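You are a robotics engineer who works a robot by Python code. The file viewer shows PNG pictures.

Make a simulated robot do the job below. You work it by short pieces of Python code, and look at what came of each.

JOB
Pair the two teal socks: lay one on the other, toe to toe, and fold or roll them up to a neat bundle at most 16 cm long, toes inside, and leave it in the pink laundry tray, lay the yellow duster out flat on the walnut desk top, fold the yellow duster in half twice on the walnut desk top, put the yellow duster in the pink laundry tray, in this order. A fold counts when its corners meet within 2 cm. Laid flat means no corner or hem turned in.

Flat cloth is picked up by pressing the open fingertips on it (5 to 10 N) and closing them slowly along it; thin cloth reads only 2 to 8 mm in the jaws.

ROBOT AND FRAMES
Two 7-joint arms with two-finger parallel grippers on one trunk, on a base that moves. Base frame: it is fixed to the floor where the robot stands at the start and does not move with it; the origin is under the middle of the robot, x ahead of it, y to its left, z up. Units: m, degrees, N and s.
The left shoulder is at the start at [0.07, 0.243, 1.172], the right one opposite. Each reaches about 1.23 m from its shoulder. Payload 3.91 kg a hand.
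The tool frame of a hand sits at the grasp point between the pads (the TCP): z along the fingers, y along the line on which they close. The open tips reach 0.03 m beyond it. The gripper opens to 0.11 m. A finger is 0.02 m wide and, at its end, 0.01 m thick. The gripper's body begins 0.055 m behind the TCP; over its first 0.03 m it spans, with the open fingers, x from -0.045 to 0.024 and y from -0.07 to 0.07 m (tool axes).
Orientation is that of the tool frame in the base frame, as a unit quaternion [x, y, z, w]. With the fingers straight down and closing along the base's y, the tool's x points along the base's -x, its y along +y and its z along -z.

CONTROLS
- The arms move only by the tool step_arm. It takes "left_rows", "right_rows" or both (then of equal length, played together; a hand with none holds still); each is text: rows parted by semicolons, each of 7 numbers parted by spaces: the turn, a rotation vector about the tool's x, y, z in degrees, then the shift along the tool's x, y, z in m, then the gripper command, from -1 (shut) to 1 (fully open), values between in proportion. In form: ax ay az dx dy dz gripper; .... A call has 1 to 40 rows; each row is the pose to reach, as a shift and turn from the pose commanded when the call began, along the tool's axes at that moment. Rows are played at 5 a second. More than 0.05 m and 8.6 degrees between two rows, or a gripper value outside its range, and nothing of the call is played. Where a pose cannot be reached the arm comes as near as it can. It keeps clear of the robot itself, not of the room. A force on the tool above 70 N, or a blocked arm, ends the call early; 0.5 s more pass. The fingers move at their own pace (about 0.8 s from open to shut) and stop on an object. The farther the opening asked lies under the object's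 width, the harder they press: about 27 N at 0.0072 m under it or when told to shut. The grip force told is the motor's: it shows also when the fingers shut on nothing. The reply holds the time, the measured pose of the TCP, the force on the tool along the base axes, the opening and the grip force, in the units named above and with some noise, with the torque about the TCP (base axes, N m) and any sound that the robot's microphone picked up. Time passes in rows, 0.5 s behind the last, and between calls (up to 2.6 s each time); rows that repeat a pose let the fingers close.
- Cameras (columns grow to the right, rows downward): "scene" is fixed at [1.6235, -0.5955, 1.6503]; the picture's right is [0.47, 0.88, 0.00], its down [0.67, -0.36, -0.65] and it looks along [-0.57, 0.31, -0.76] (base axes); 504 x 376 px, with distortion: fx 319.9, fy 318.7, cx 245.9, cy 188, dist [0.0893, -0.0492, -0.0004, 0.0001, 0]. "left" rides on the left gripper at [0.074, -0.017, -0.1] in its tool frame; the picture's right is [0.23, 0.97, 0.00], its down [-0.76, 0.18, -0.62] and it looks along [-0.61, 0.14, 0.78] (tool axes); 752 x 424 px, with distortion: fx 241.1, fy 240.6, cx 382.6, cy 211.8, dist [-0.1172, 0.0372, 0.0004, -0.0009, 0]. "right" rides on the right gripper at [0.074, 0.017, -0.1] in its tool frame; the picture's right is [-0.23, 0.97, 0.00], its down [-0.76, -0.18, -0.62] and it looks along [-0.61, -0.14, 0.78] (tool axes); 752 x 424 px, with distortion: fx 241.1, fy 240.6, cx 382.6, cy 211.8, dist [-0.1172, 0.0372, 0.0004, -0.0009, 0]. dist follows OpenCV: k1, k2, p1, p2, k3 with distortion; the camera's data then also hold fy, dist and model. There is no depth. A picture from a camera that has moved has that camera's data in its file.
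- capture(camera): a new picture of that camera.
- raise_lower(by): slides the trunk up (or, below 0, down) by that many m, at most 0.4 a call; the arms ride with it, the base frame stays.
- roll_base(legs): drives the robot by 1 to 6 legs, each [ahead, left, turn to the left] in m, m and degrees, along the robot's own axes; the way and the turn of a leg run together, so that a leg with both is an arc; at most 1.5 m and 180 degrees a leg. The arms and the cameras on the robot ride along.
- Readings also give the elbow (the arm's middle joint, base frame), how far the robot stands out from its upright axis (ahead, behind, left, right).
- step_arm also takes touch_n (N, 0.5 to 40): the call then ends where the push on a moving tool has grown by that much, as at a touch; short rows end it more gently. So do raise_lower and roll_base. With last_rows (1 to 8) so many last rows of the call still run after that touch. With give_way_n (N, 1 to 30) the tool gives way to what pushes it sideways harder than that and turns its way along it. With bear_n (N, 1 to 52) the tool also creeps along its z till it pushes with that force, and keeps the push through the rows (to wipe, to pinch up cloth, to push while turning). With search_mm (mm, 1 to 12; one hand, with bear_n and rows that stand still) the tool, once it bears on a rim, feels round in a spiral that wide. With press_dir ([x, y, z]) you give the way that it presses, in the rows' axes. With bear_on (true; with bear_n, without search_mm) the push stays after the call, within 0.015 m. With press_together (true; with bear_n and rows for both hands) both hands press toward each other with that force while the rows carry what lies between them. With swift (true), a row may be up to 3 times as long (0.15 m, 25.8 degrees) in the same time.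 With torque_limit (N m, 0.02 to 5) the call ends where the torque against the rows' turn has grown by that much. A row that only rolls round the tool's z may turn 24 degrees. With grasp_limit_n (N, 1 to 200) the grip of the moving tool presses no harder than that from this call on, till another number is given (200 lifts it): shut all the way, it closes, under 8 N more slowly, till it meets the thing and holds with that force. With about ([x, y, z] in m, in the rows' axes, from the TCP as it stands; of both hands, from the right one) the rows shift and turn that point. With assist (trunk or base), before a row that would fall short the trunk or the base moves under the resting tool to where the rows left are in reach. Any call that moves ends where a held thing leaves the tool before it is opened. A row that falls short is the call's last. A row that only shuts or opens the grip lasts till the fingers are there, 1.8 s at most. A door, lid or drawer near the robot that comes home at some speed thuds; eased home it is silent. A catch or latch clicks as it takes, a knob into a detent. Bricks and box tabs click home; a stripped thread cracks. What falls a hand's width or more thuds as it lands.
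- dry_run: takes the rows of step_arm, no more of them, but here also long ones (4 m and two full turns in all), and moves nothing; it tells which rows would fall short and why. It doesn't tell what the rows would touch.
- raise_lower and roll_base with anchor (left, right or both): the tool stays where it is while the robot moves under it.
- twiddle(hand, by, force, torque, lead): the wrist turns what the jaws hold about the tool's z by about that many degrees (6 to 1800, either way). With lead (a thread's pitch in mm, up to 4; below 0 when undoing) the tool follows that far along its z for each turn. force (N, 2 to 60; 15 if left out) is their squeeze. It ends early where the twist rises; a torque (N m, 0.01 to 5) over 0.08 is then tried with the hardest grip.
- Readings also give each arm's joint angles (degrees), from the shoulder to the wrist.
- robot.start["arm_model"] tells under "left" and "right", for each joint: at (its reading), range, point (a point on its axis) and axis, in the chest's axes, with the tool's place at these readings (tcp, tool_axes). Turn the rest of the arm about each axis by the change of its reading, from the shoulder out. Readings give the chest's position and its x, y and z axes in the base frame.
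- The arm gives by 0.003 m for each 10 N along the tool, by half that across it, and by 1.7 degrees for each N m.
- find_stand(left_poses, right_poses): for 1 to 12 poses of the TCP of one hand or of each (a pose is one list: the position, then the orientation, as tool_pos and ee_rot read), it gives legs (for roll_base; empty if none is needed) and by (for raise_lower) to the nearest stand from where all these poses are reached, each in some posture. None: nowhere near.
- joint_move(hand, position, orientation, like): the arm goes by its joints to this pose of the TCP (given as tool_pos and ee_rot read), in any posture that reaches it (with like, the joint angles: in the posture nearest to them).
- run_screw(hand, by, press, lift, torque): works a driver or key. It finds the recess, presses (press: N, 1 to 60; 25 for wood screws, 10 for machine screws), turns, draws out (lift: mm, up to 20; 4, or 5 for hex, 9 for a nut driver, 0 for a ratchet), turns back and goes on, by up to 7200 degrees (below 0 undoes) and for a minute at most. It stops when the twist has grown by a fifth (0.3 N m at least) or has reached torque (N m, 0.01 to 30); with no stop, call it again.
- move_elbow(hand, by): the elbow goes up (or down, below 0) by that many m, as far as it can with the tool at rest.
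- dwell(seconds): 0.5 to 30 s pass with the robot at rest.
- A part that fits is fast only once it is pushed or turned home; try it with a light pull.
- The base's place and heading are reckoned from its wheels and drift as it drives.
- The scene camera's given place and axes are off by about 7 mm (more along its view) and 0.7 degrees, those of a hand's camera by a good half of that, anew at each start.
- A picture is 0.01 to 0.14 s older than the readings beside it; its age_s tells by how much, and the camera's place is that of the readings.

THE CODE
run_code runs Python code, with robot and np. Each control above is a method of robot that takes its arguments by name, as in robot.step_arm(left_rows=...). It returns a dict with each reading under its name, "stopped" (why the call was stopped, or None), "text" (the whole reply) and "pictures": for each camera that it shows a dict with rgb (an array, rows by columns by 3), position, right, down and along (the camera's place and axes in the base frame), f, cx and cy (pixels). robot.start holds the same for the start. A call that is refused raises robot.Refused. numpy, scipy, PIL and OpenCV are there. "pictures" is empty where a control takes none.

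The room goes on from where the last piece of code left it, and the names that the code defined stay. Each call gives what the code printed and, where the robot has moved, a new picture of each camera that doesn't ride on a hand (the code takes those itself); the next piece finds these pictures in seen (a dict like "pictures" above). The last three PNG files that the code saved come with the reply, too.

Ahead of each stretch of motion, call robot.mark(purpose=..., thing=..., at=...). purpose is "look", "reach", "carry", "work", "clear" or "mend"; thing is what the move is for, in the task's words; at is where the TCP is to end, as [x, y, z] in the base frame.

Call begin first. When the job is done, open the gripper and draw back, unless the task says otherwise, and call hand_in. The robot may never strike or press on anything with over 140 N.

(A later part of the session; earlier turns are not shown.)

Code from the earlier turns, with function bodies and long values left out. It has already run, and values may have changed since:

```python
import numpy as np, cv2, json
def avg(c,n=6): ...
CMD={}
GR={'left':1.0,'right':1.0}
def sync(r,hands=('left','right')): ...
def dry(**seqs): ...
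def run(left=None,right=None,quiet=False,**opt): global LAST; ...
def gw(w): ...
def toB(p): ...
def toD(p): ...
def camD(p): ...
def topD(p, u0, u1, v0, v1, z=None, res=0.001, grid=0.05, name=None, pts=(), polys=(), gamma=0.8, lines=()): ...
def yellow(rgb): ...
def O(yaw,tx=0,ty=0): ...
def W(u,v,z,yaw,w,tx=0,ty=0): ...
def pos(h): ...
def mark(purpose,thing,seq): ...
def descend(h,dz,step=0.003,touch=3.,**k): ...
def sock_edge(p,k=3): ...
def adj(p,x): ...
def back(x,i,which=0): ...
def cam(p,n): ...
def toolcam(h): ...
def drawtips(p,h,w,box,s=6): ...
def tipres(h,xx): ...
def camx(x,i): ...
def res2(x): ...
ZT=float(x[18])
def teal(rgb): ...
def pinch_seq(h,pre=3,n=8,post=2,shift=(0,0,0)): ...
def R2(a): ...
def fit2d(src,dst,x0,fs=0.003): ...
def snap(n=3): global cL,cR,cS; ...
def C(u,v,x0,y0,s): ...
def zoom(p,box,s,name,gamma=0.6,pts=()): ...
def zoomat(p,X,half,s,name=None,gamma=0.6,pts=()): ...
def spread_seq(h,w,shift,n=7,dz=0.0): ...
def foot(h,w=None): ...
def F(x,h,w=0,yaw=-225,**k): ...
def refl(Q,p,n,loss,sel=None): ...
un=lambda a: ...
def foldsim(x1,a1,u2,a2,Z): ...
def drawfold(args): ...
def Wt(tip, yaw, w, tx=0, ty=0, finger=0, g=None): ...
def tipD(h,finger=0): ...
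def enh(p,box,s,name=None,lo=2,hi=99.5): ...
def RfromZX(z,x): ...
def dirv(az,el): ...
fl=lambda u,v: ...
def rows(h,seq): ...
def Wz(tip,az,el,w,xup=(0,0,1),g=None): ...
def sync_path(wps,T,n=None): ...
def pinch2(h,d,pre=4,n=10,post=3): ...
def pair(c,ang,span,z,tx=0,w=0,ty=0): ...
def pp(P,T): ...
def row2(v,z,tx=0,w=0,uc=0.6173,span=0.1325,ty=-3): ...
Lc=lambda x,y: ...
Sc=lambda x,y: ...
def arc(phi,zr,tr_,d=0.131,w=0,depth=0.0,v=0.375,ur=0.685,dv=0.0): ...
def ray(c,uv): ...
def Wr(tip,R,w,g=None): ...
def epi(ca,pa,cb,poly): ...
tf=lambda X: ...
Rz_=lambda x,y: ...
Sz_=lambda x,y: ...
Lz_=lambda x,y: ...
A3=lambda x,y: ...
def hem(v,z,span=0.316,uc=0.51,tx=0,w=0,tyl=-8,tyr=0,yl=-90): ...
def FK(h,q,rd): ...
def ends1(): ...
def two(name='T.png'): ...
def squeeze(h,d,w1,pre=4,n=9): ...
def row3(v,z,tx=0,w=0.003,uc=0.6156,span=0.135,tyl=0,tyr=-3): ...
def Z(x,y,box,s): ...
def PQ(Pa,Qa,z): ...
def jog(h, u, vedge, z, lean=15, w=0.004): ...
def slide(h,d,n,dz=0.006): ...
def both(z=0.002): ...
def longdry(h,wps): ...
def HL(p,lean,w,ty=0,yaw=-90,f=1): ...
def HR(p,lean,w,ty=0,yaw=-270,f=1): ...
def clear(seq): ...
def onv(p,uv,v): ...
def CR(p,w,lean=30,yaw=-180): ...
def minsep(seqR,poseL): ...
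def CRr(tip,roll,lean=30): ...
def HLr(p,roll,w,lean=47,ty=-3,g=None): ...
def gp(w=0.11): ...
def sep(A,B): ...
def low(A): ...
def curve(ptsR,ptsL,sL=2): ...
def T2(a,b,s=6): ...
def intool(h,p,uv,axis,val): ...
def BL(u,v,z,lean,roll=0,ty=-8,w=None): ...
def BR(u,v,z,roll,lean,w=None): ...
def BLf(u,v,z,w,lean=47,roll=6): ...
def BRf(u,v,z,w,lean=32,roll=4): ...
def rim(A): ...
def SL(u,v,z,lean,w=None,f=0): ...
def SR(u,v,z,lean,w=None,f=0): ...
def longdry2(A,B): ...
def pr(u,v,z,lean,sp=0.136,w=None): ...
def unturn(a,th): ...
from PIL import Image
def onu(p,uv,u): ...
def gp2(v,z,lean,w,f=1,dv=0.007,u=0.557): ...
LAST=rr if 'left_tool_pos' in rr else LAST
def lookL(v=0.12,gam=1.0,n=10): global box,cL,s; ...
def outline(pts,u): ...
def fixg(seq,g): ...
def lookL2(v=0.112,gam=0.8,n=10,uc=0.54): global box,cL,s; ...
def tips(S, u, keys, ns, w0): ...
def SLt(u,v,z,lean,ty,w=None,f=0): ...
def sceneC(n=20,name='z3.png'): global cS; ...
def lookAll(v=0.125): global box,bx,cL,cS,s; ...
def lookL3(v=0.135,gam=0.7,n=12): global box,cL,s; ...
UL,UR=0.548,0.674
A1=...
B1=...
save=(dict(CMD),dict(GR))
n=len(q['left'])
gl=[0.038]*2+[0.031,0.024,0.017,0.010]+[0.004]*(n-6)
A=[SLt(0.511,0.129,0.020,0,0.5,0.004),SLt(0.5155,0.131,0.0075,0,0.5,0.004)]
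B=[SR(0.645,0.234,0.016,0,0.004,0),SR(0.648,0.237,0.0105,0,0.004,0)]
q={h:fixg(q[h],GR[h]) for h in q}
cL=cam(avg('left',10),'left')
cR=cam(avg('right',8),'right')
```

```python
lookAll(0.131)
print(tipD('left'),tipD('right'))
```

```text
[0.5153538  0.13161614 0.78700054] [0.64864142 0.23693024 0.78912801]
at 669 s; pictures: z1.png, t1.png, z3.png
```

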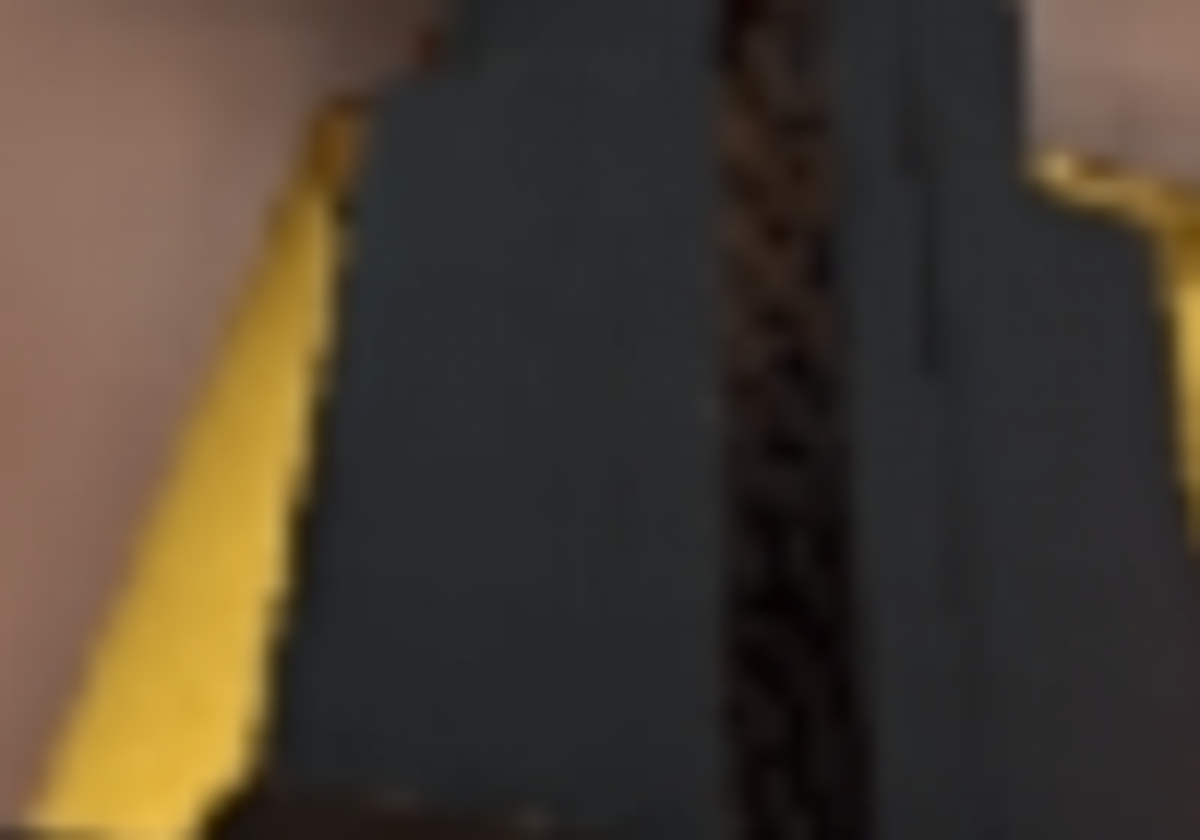

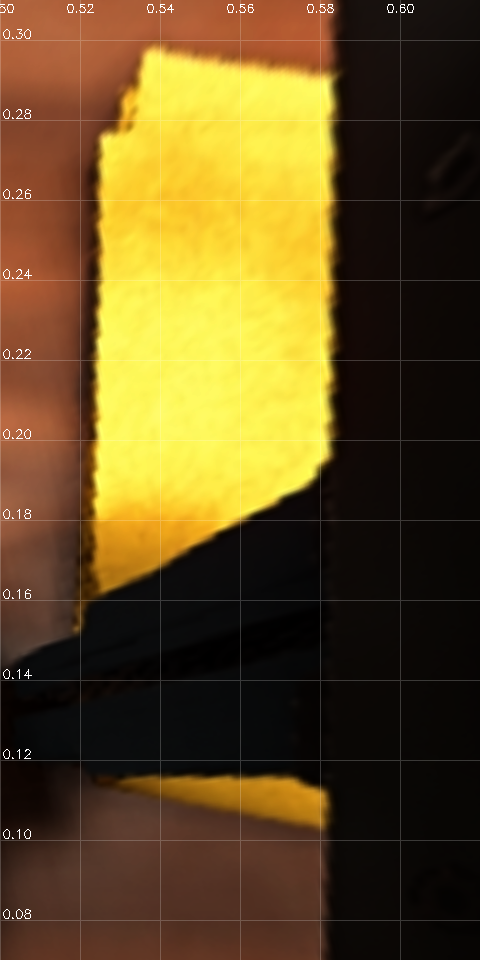

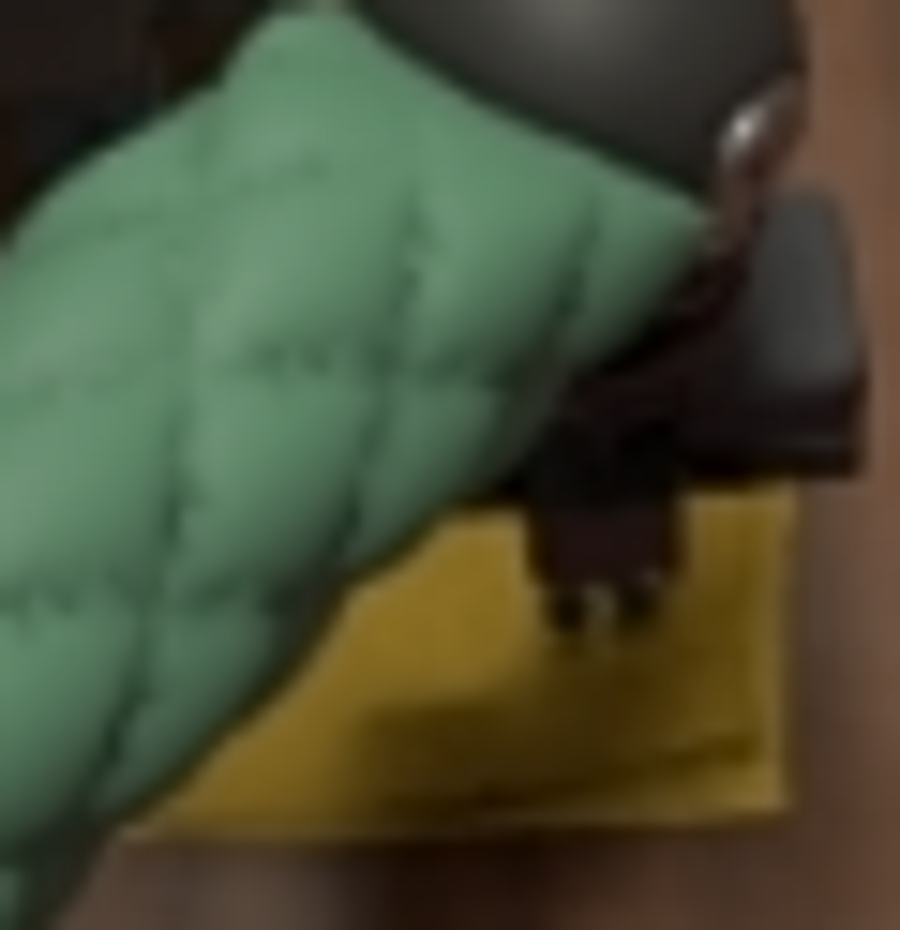

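```python
sync(LAST,('left',))
p,R=CMD['left']; g=GR['left']
p2=p+(toB([0.0005,0,0])-toB([0,0,0]))
seq=[(p2,R,g)]*7
mark('mend','yellow duster',[(p2-np.array([0,0,0.004]),R,g)])
r=run(left=seq,bear_n=6,bear_on=True)
print(tipD('left'))
lookAll(0.131)
```

```text
t 670.4 stopped: None | base [0.4954, -0.8486, 71.3]
  left [0.8385, -0.3836, 0.8138] F [-0.3, -0.3, 6.0] w 0.0035 g 0.0 q [78.9, 11.8, -103.5, 109.7, 73.5, -79.2, 10.5] elb [0.3887, -0.1813, 1.1153]
   ["left joints allow a turn about the tool's z of: [180.0, -180.0]", 'stops so far: 1']
[0.51682146 0.13317278 0.78380024]
at 670 s; pictures: scene, z1.png, t1.png, z3.png
```

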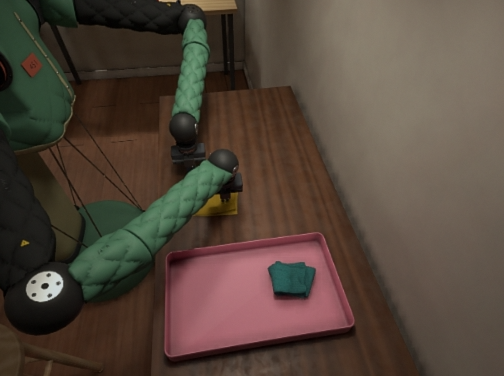

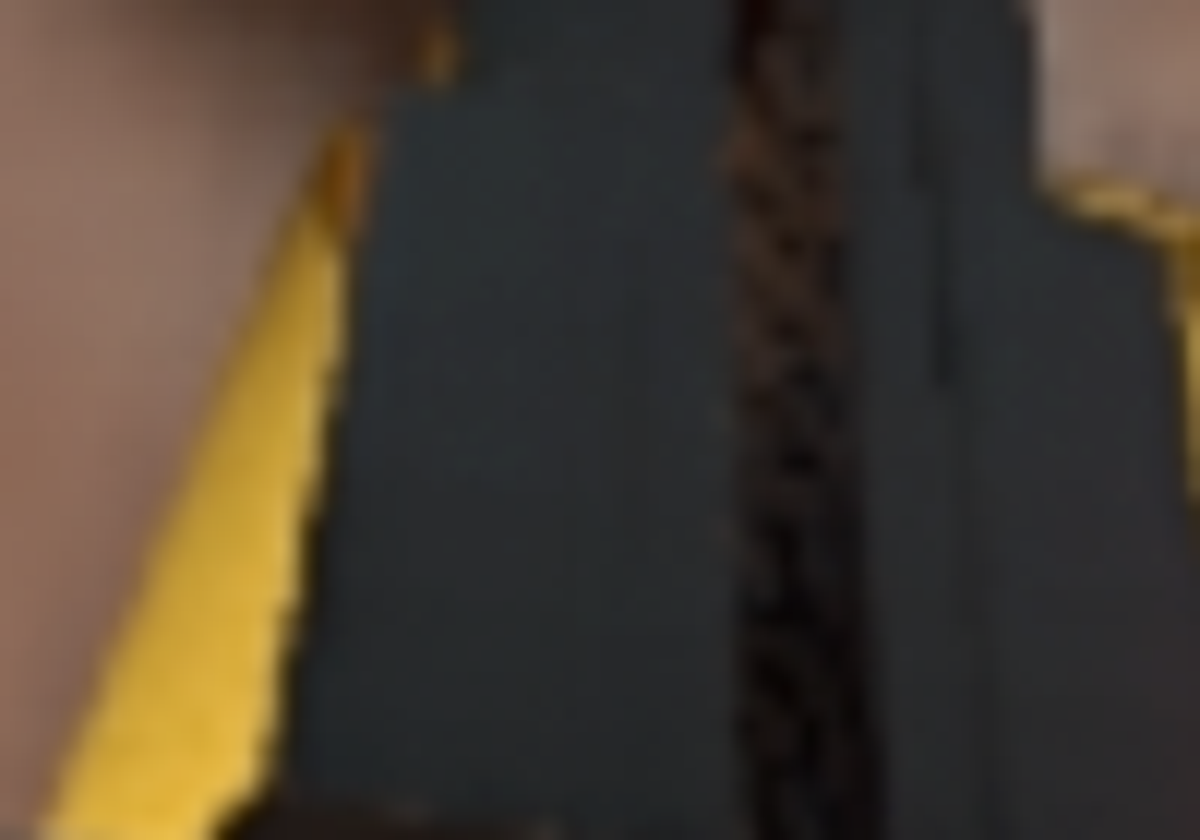

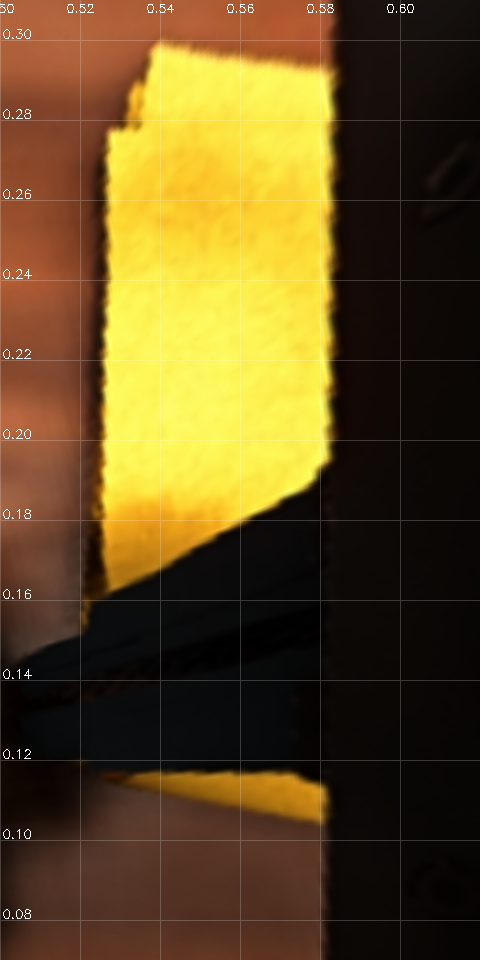

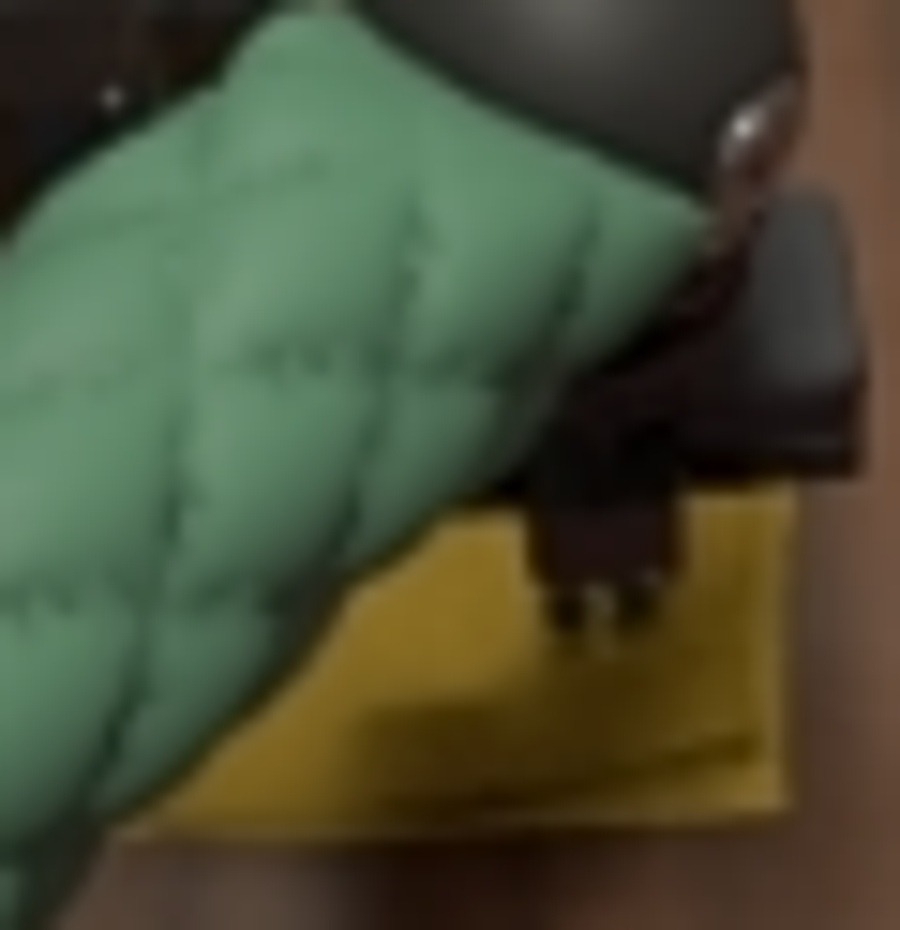

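```python
sync(LAST,('right',))
p,R=CMD['right']; g=GR['right']
dD=np.array([0.76,0.65,0]); dB=toB(dD)-toB([0,0,0])
seq=[(p,R,g)]*4+[(p+dB*0.0015*k,R,g) for k in range(1,10)]+[(p+dB*0.0135,R,g)]
mark('mend','yellow duster',seq)
zt=R.inv().apply([0,0,-1])
r=run(right=seq,bear_n=2,bear_on=True,press_dir=[float(x) for x in zt])
print(tipD('left'),tipD('right'))
lookAll(0.131)
```

```text
t 673.4 stopped: None | base [0.4954, -0.8486, 71.3]
  right [1.0146, -0.326, 0.8159] F [-1.3, 0.0, 2.3] w 0.0029 g 0.0 q [61.0, 63.8, -79.3, 113.7, -100.4, 72.0, -41.7] elb [1.2719, -0.7834, 1.0997]
   ["right joints allow a turn about the tool's z of: [210.0, -130.0]", 'stops so far: 1']
[0.51682146 0.13317278 0.78380024] [0.65814872 0.24521223 0.78652801]
at 673 s; pictures: scene, z1.png, t1.png, z3.png
```

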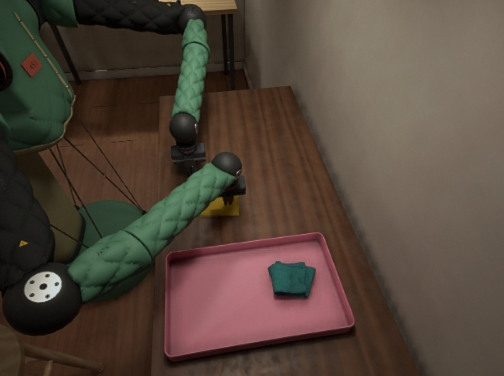

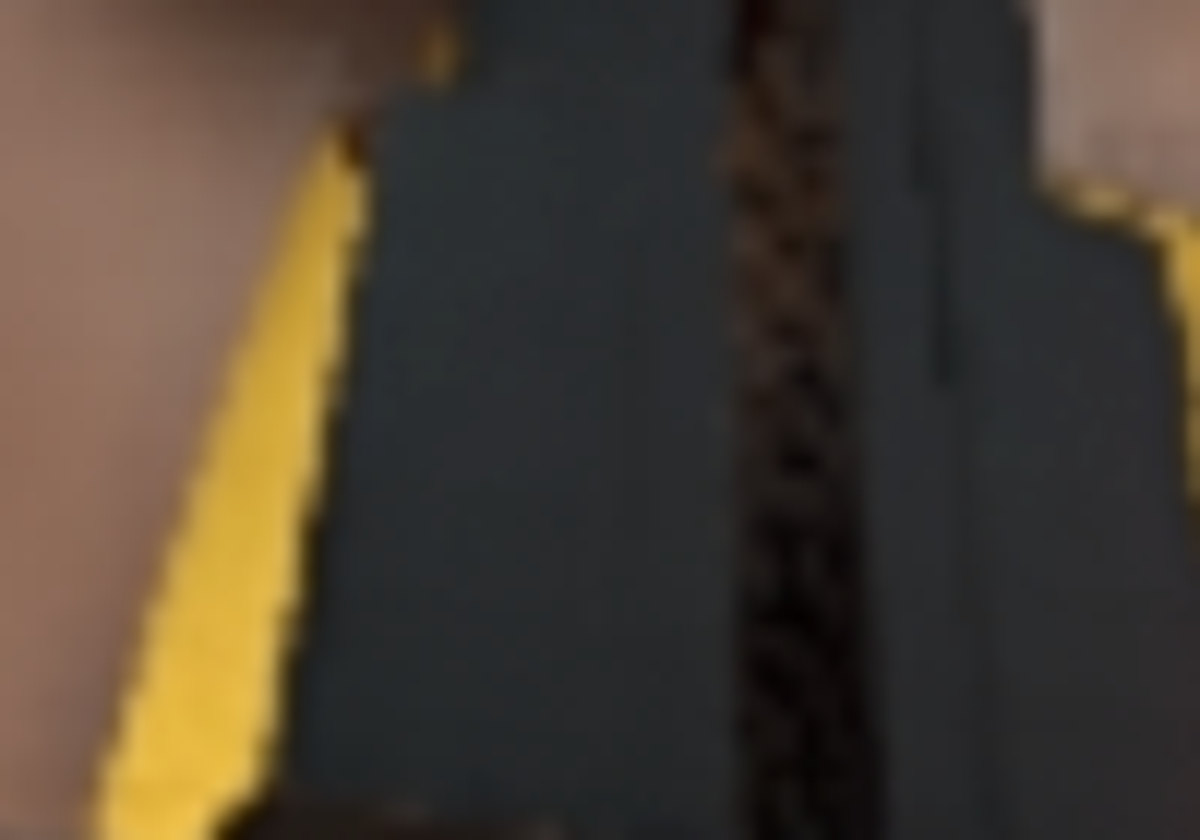

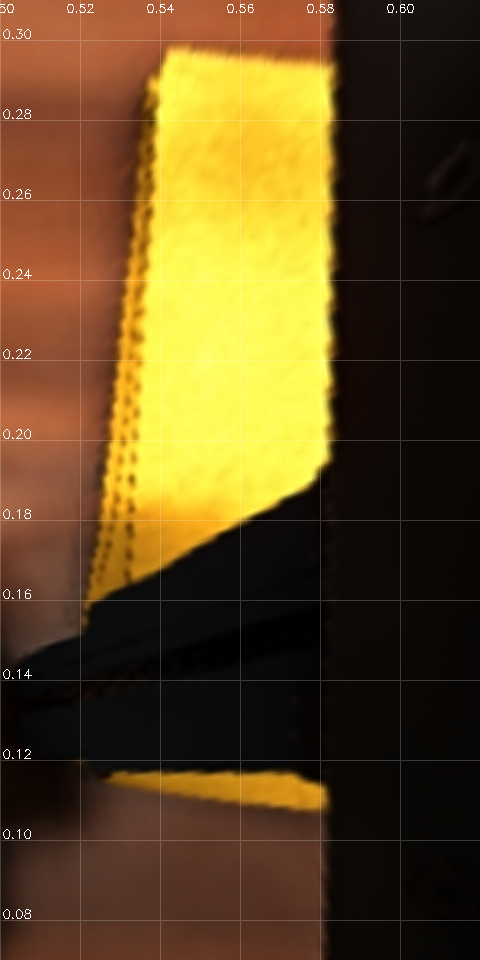

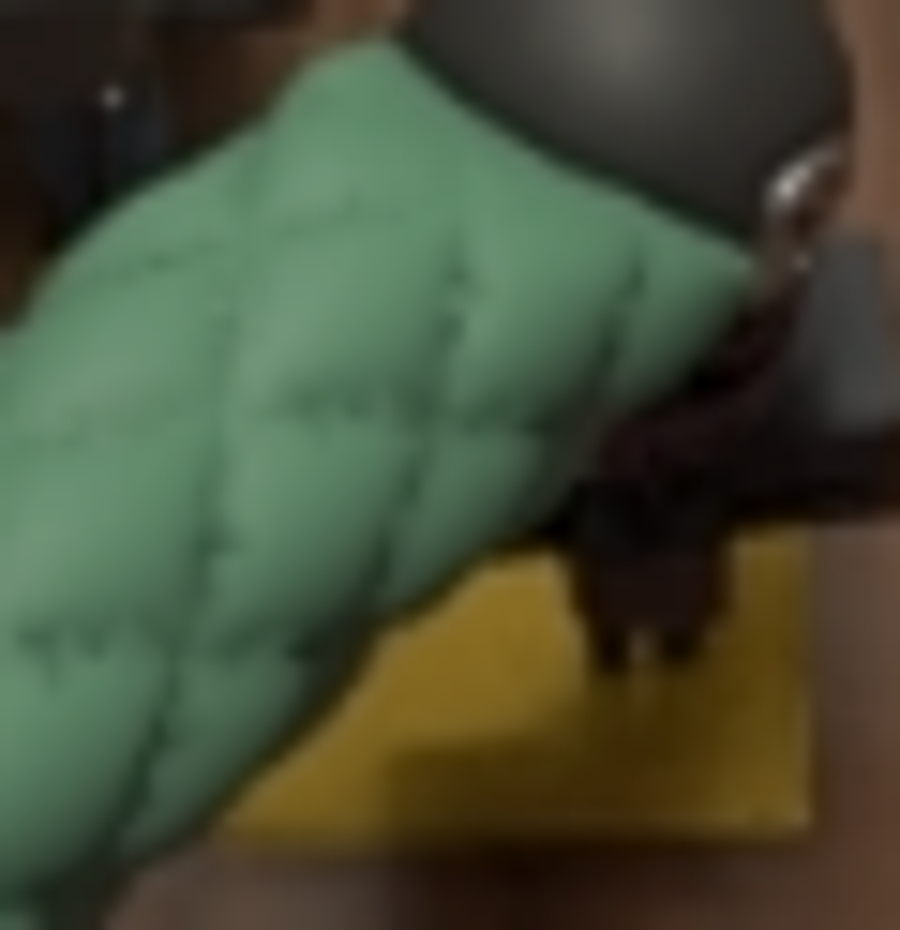

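```python
cL=cam(avg('left',40),'left')
raw=topD(cL,0.52,0.58,0.25,0.31,z=ZT+0.004,res=0.00007,grid=0.01,name='t1.png',gamma=1.6)
# contrast stretch on the red channel within the cloth
g=raw[...,1].astype(float); lo,hi=np.percentile(g[g>150],[2,99.5]) if (g>150).any() else (0,255)
print(lo,hi,raw[400,600],raw.shape)
Image.fromarray(np.clip((g-lo)/(hi-lo)*255,0,255).astype(np.uint8)).save('t2.png')
cR=cam(avg('right',12),'right')
topD(cR,0.48,0.76,0.06,0.34,z=ZT+0.004,res=0.0003,grid=0.02,name='t3.png',gamma=1.0);
```

```text
162.0 249.0 [253 223  89] (858, 858, 3)
at 673 s; pictures: t1.png, t2.png, t3.png
```

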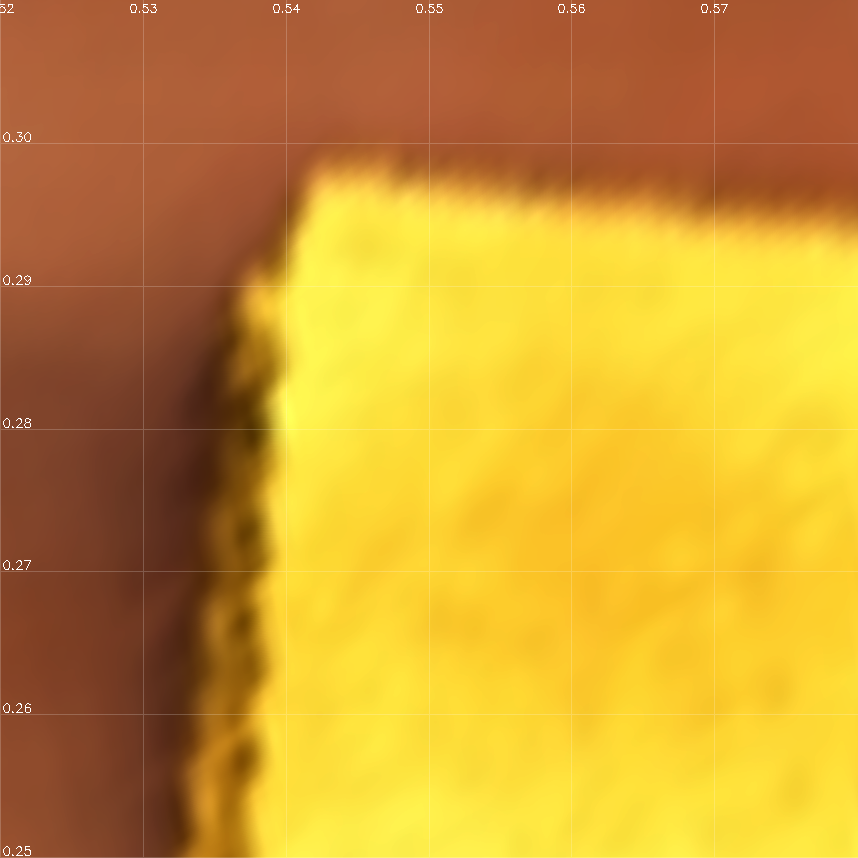

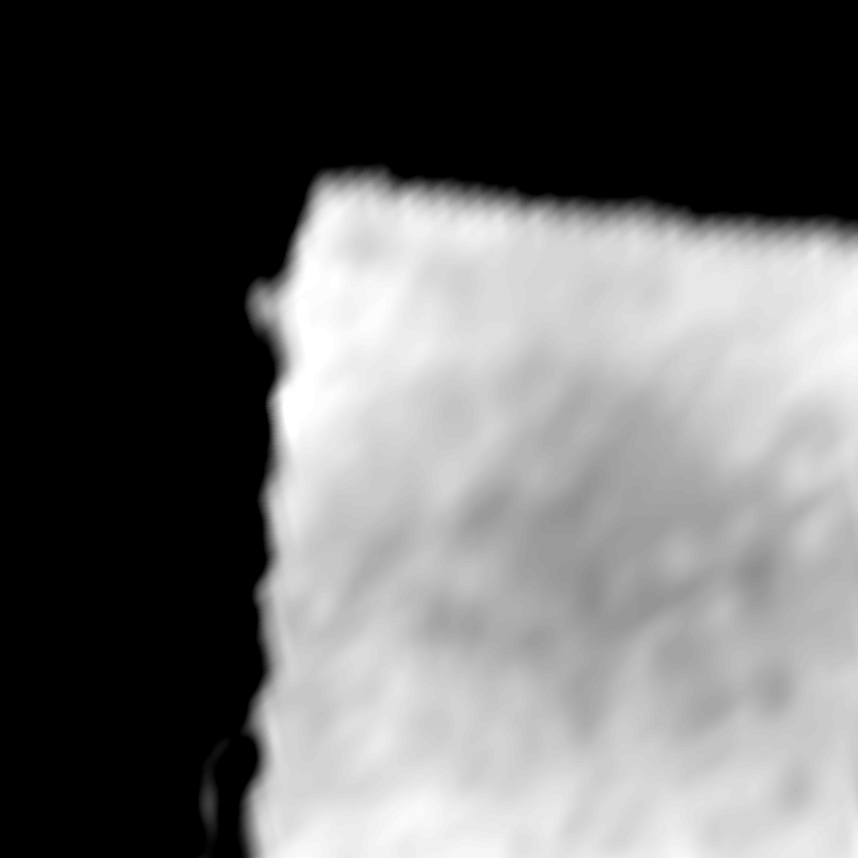

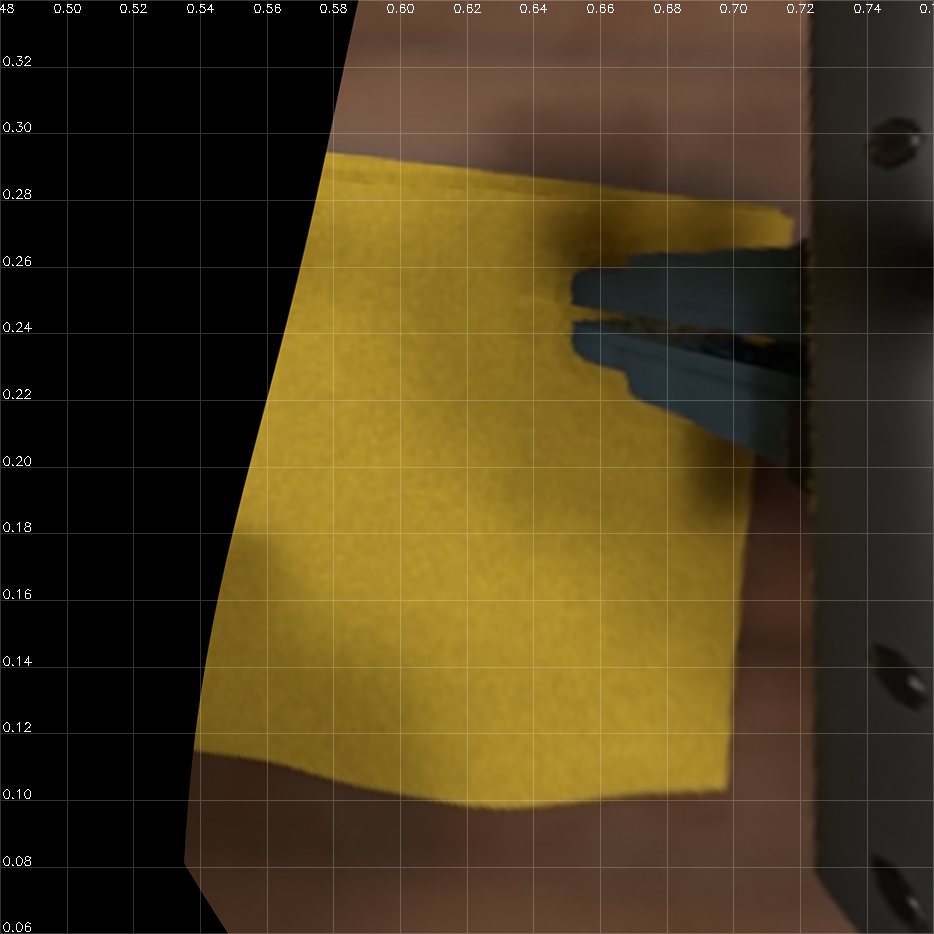

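```python
sync(LAST,('right',))
p,R=CMD['right']; g=GR['right']
seq=[(p,R,g)]*4
mark('work','yellow duster',seq)
r=run(right=seq,bear_n=5,bear_on=True,press_dir=[float(x) for x in R.inv().apply([0,0,-1])])
print(tipD('right'))
sync(r,('left',))
wp=[SLt(0.514,0.133,0.018,0,0.5,0.004), SLt(0.532,0.141,0.030,-1,-4,0.030,1), SL(0.550,0.144,0.022,-1,0.048,1)]
q=sync_path({'left':wp},[0,0.5,1.0,1.6])
for a in wp: print(sep(a,(CMD['right'][0],CMD['right'][1],GR['right'])))
dry(**q)
```

```text
t 674.5 stopped: None | base [0.4954, -0.8486, 71.3]
  right [1.0143, -0.3256, 0.8155] F [-1.5, 0.3, 5.1] w 0.0029 g 0.0 q [61.0, 63.7, -79.3, 113.6, -100.5, 72.0, -41.6] elb [1.2705, -0.7807, 1.0957]
   ["right joints allow a turn about the tool's z of: [210.0, -130.0]", 'stops so far: 1']
[0.65773399 0.24549151 0.78612801]
Traceback (most recent call last):
  File "code333", line 10, in <module>
    for a in wp: print(sep(a,(CMD['right'][0],CMD['right'][1],GR['right'])))
                       ~~~^^^^^^^^^^^^^^^^^^^^^^^^^^^^^^^^^^^^^^^^^^^^^^^^^
  File "code231", line 10, in sep
    return np.round([np.min(np.linalg.norm((a[0]+a[1].apply(gp((a[2]+1)*0.055)))[:,None]-(b[0]+b[1].apply(gp((b[2]+1)*0.055)))[None],axis=2)) for a,b in zip(A,B)],3)
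                                                 ^^^^^^^^^^
AttributeError: 'numpy.float64' object has no attribute 'apply'
at 674 s; pictures: scene
```

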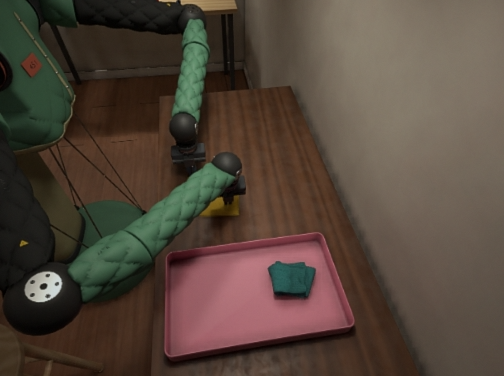

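```python
RR=(CMD['right'][0],CMD['right'][1],GR['right'])
print(sep(q['left'],[RR]*len(q['left'])))
print(sep([SL(0.550,0.144,0.005,-1,0.048,1),SL(0.550,0.144,0.005,-1,0.006,1),SL(0.556,0.144,0.005,-1,0.006,1)],[RR]*3))
dry(**q)
print([round((a[2]+1)*0.055,4) for a in q['left']])
```

```text
[0.031 0.032 0.03  0.03  0.028 0.028 0.027 0.026 0.025 0.025]
[0.027 0.015 0.011]
DRY every row is in reach
[0.004, 0.004, 0.004, 0.0093, 0.0196, 0.0299, 0.0359, 0.0419, 0.046, 0.048]
at 674 s; pictures: scene
```

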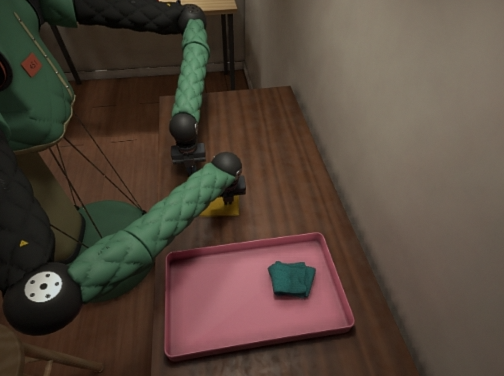

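```python
wp=[SLt(0.514,0.133,0.018,0,0.5,0.004), SLt(0.531,0.141,0.030,-1,-4,0.030,1), SL(0.548,0.145,0.022,-1,0.048,1)]
q=sync_path({'left':wp},[0,0.5,1.0,1.6])
q['left'][-2]=(q['left'][-2][0],q['left'][-2][1],q['left'][-1][2])
mark('reach','yellow duster',q['left'])
r=run(**q)
print(tipD('left',1),tipD('left',-1),r['right_contact_force'])
lookAll(0.125)
```

```text
t 676.8 stopped: None | base [0.4954, -0.8486, 71.3]
  left [0.8588, -0.4047, 0.829] F [-0.2, -0.4, -1.1] w 0.0483 g 0.1 q [77.4, 11.9, -100.8, 111.7, 70.3, -75.1, 12.3] elb [0.3861, -0.186, 1.1021]
   ["left joints allow a turn about the tool's z of: [190.0, -190.0]", 'stops so far: 1']
[0.5468935  0.14443062 0.79966429] [0.54696533 0.09613712 0.79887531] [-0.5, -0.8, 4.7]
at 677 s; pictures: scene, z1.png, t1.png, z3.png
```

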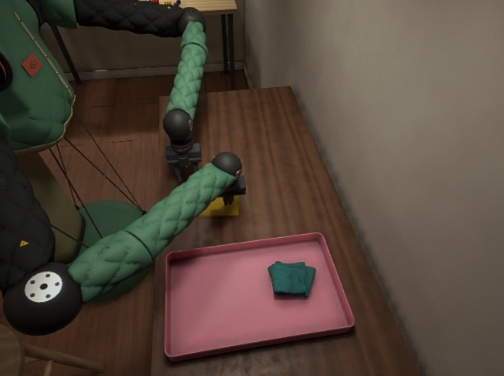

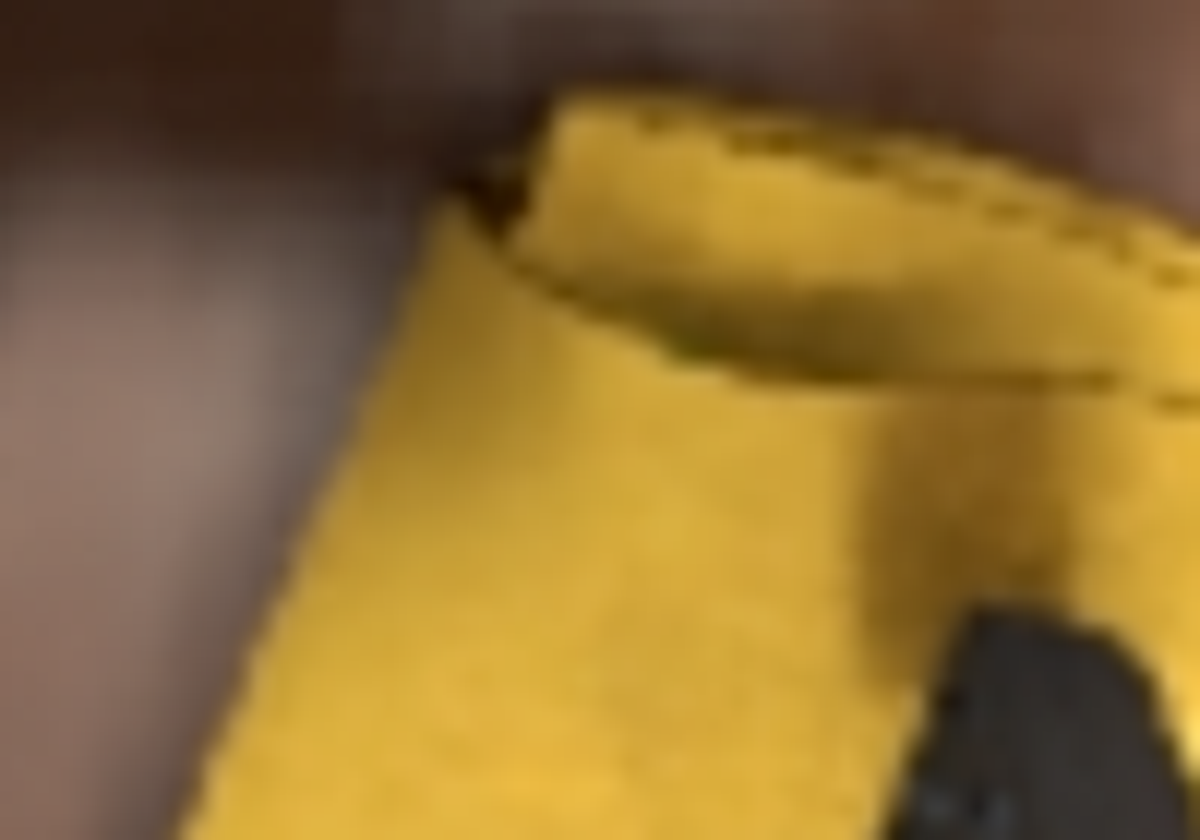

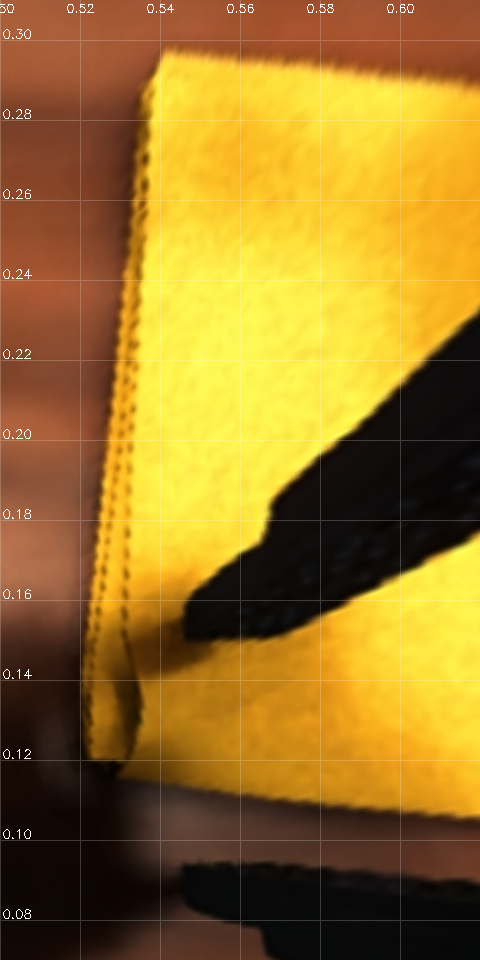

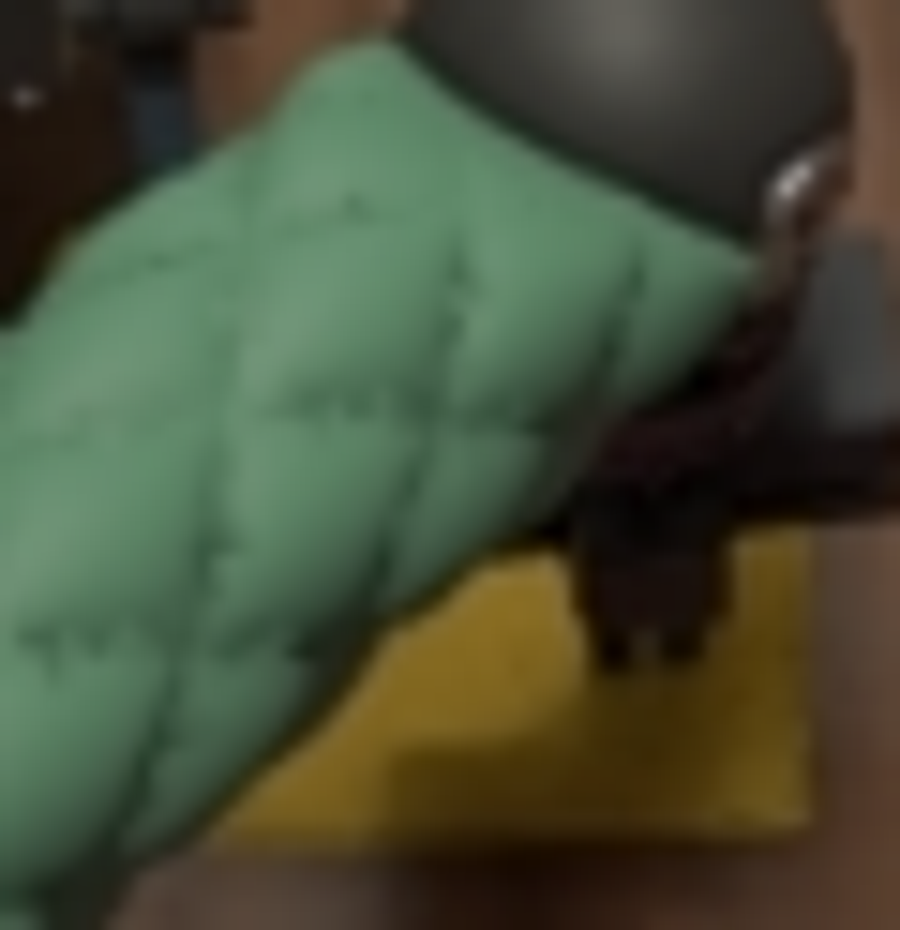

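```python
sync(LAST,('left',))
p,R=CMD['left']; g=GR['left']
d=toB([0.001,0.0,-0.0132])-toB([0,0,0])
seq=[(p+d*f,R,g) for f in (0.25,0.55,0.8,0.94,1,1)]
mark('reach','yellow duster',seq)
r=run(left=seq,touch_n=4)
print(tipD('left',1)-[0,0,ZT],tipD('left',-1)-[0,0,ZT],r['right_contact_force'])
lookAll(0.125)
```

```text
t 678.4 stopped: None | base [0.4954, -0.8486, 71.3]
  left [0.8595, -0.4047, 0.8177] F [0.1, 0.4, 1.1] w 0.0483 g 0.0 q [76.6, 11.8, -101.4, 111.0, 69.5, -74.6, 12.1] elb [0.3867, -0.1868, 1.0963]
   ["left joints allow a turn about the tool's z of: [190.0, -190.0]", 'stops so far: 1']
[0.54749709 0.14465074 0.00706364] [0.54756709 0.09635698 0.00629059] [-0.7, -0.9, 5.6]
at 678 s; pictures: scene, z1.png, t1.png, z3.png
```

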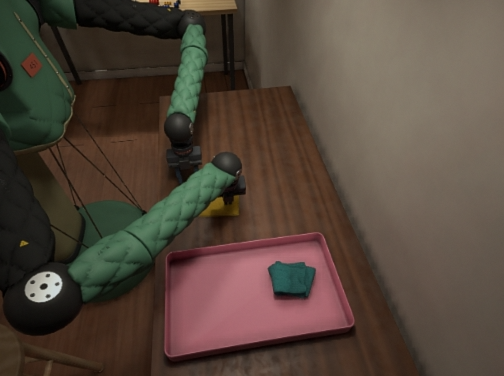

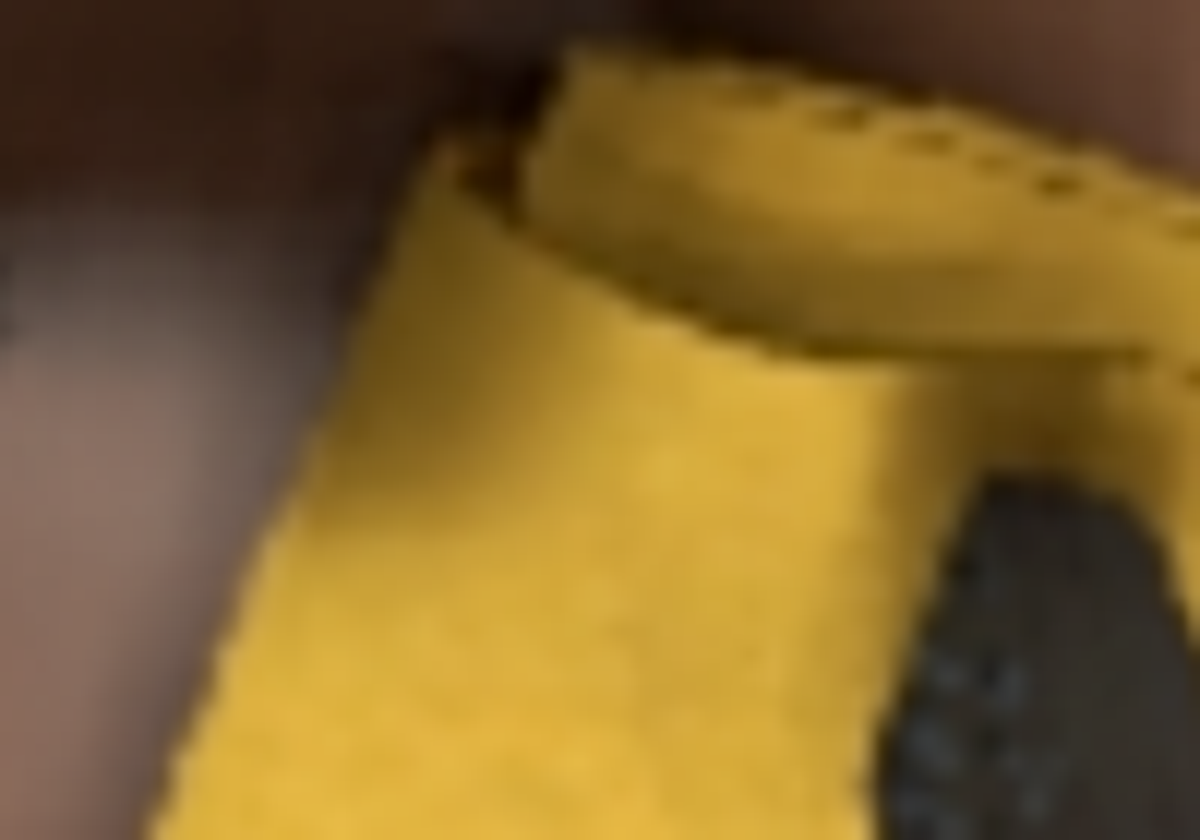

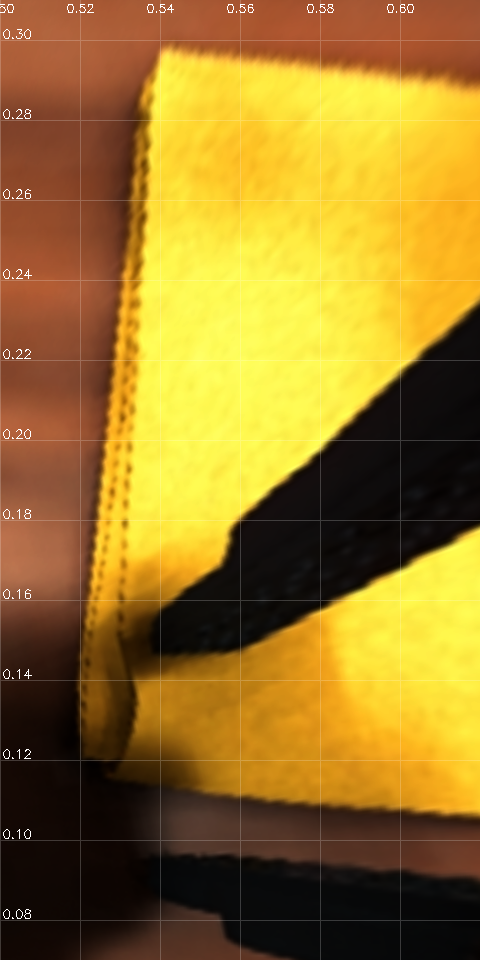

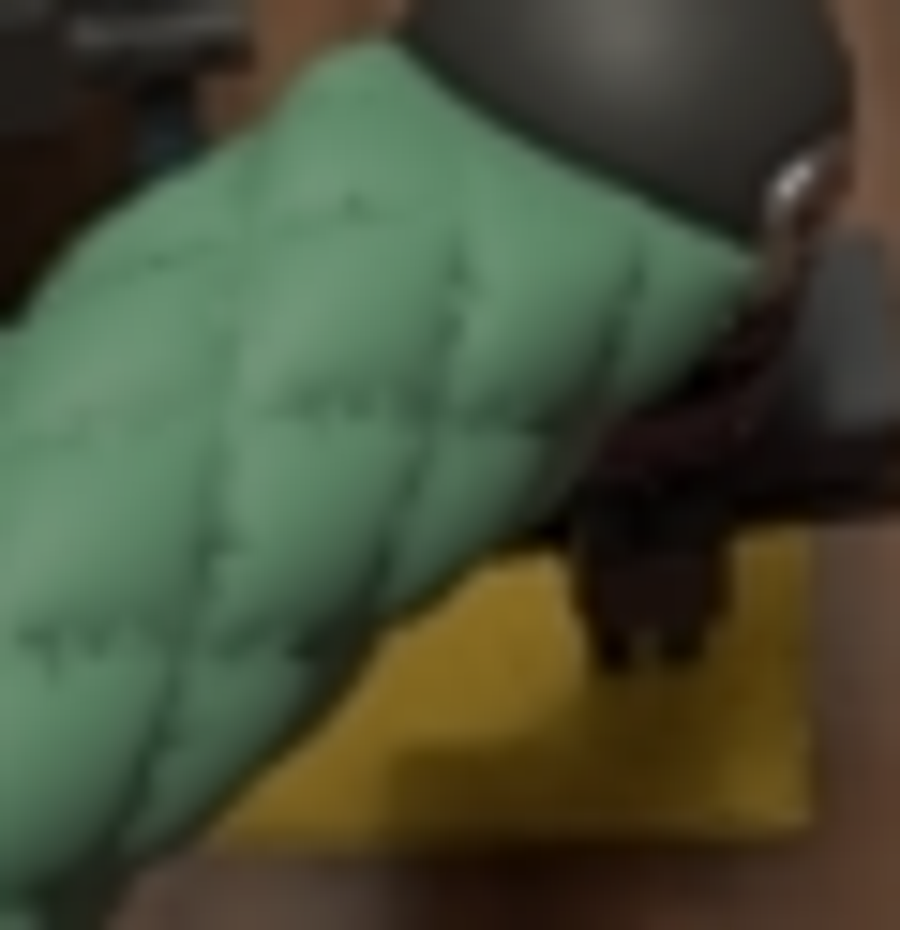

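```python
p,R=CMD['left']   # commanded pose (tip z 0.0052)
yv=R.apply([0,1,0]); print('y axis in D',toD(p+yv)-toD(p))
w0=0.048
p0=p+np.array([0,0,-0.0008])
ws=[w0-0.0034*k for k in range(1,10)]
seq=[(p0,R,gw(w0))]+[(p0+yv*(w0-w)/2,R,gw(w)) for w in ws]
seq+= [seq[-1]]
mark('work','yellow duster',seq)
r=run(left=seq)
print(tipD('left',1)-[0,0,ZT],tipD('left',-1)-[0,0,ZT],r['right_contact_force'])
lookAll(0.135)
```

```text
y axis in D [-0.00148712  0.99986547  0.01633494]
t 681.6 stopped: None | base [0.4954, -0.8486, 71.3]
  left [0.8646, -0.3908, 0.8186] F [-0.5, -1.6, 4.8] w 0.0096 g 4.9 q [77.2, 11.8, -101.4, 109.5, 70.4, -74.0, 10.4] elb [0.3858, -0.186, 1.0979]
   ["left joints allow a turn about the tool's z of: [180.0, -190.0]", 'stops so far: 1']
[0.54782348 0.14023074 0.00768239] [0.54782132 0.13063274 0.00748658] [0.6, -0.8, 4.0]
at 682 s; pictures: scene, z1.png, t1.png, z3.png
```

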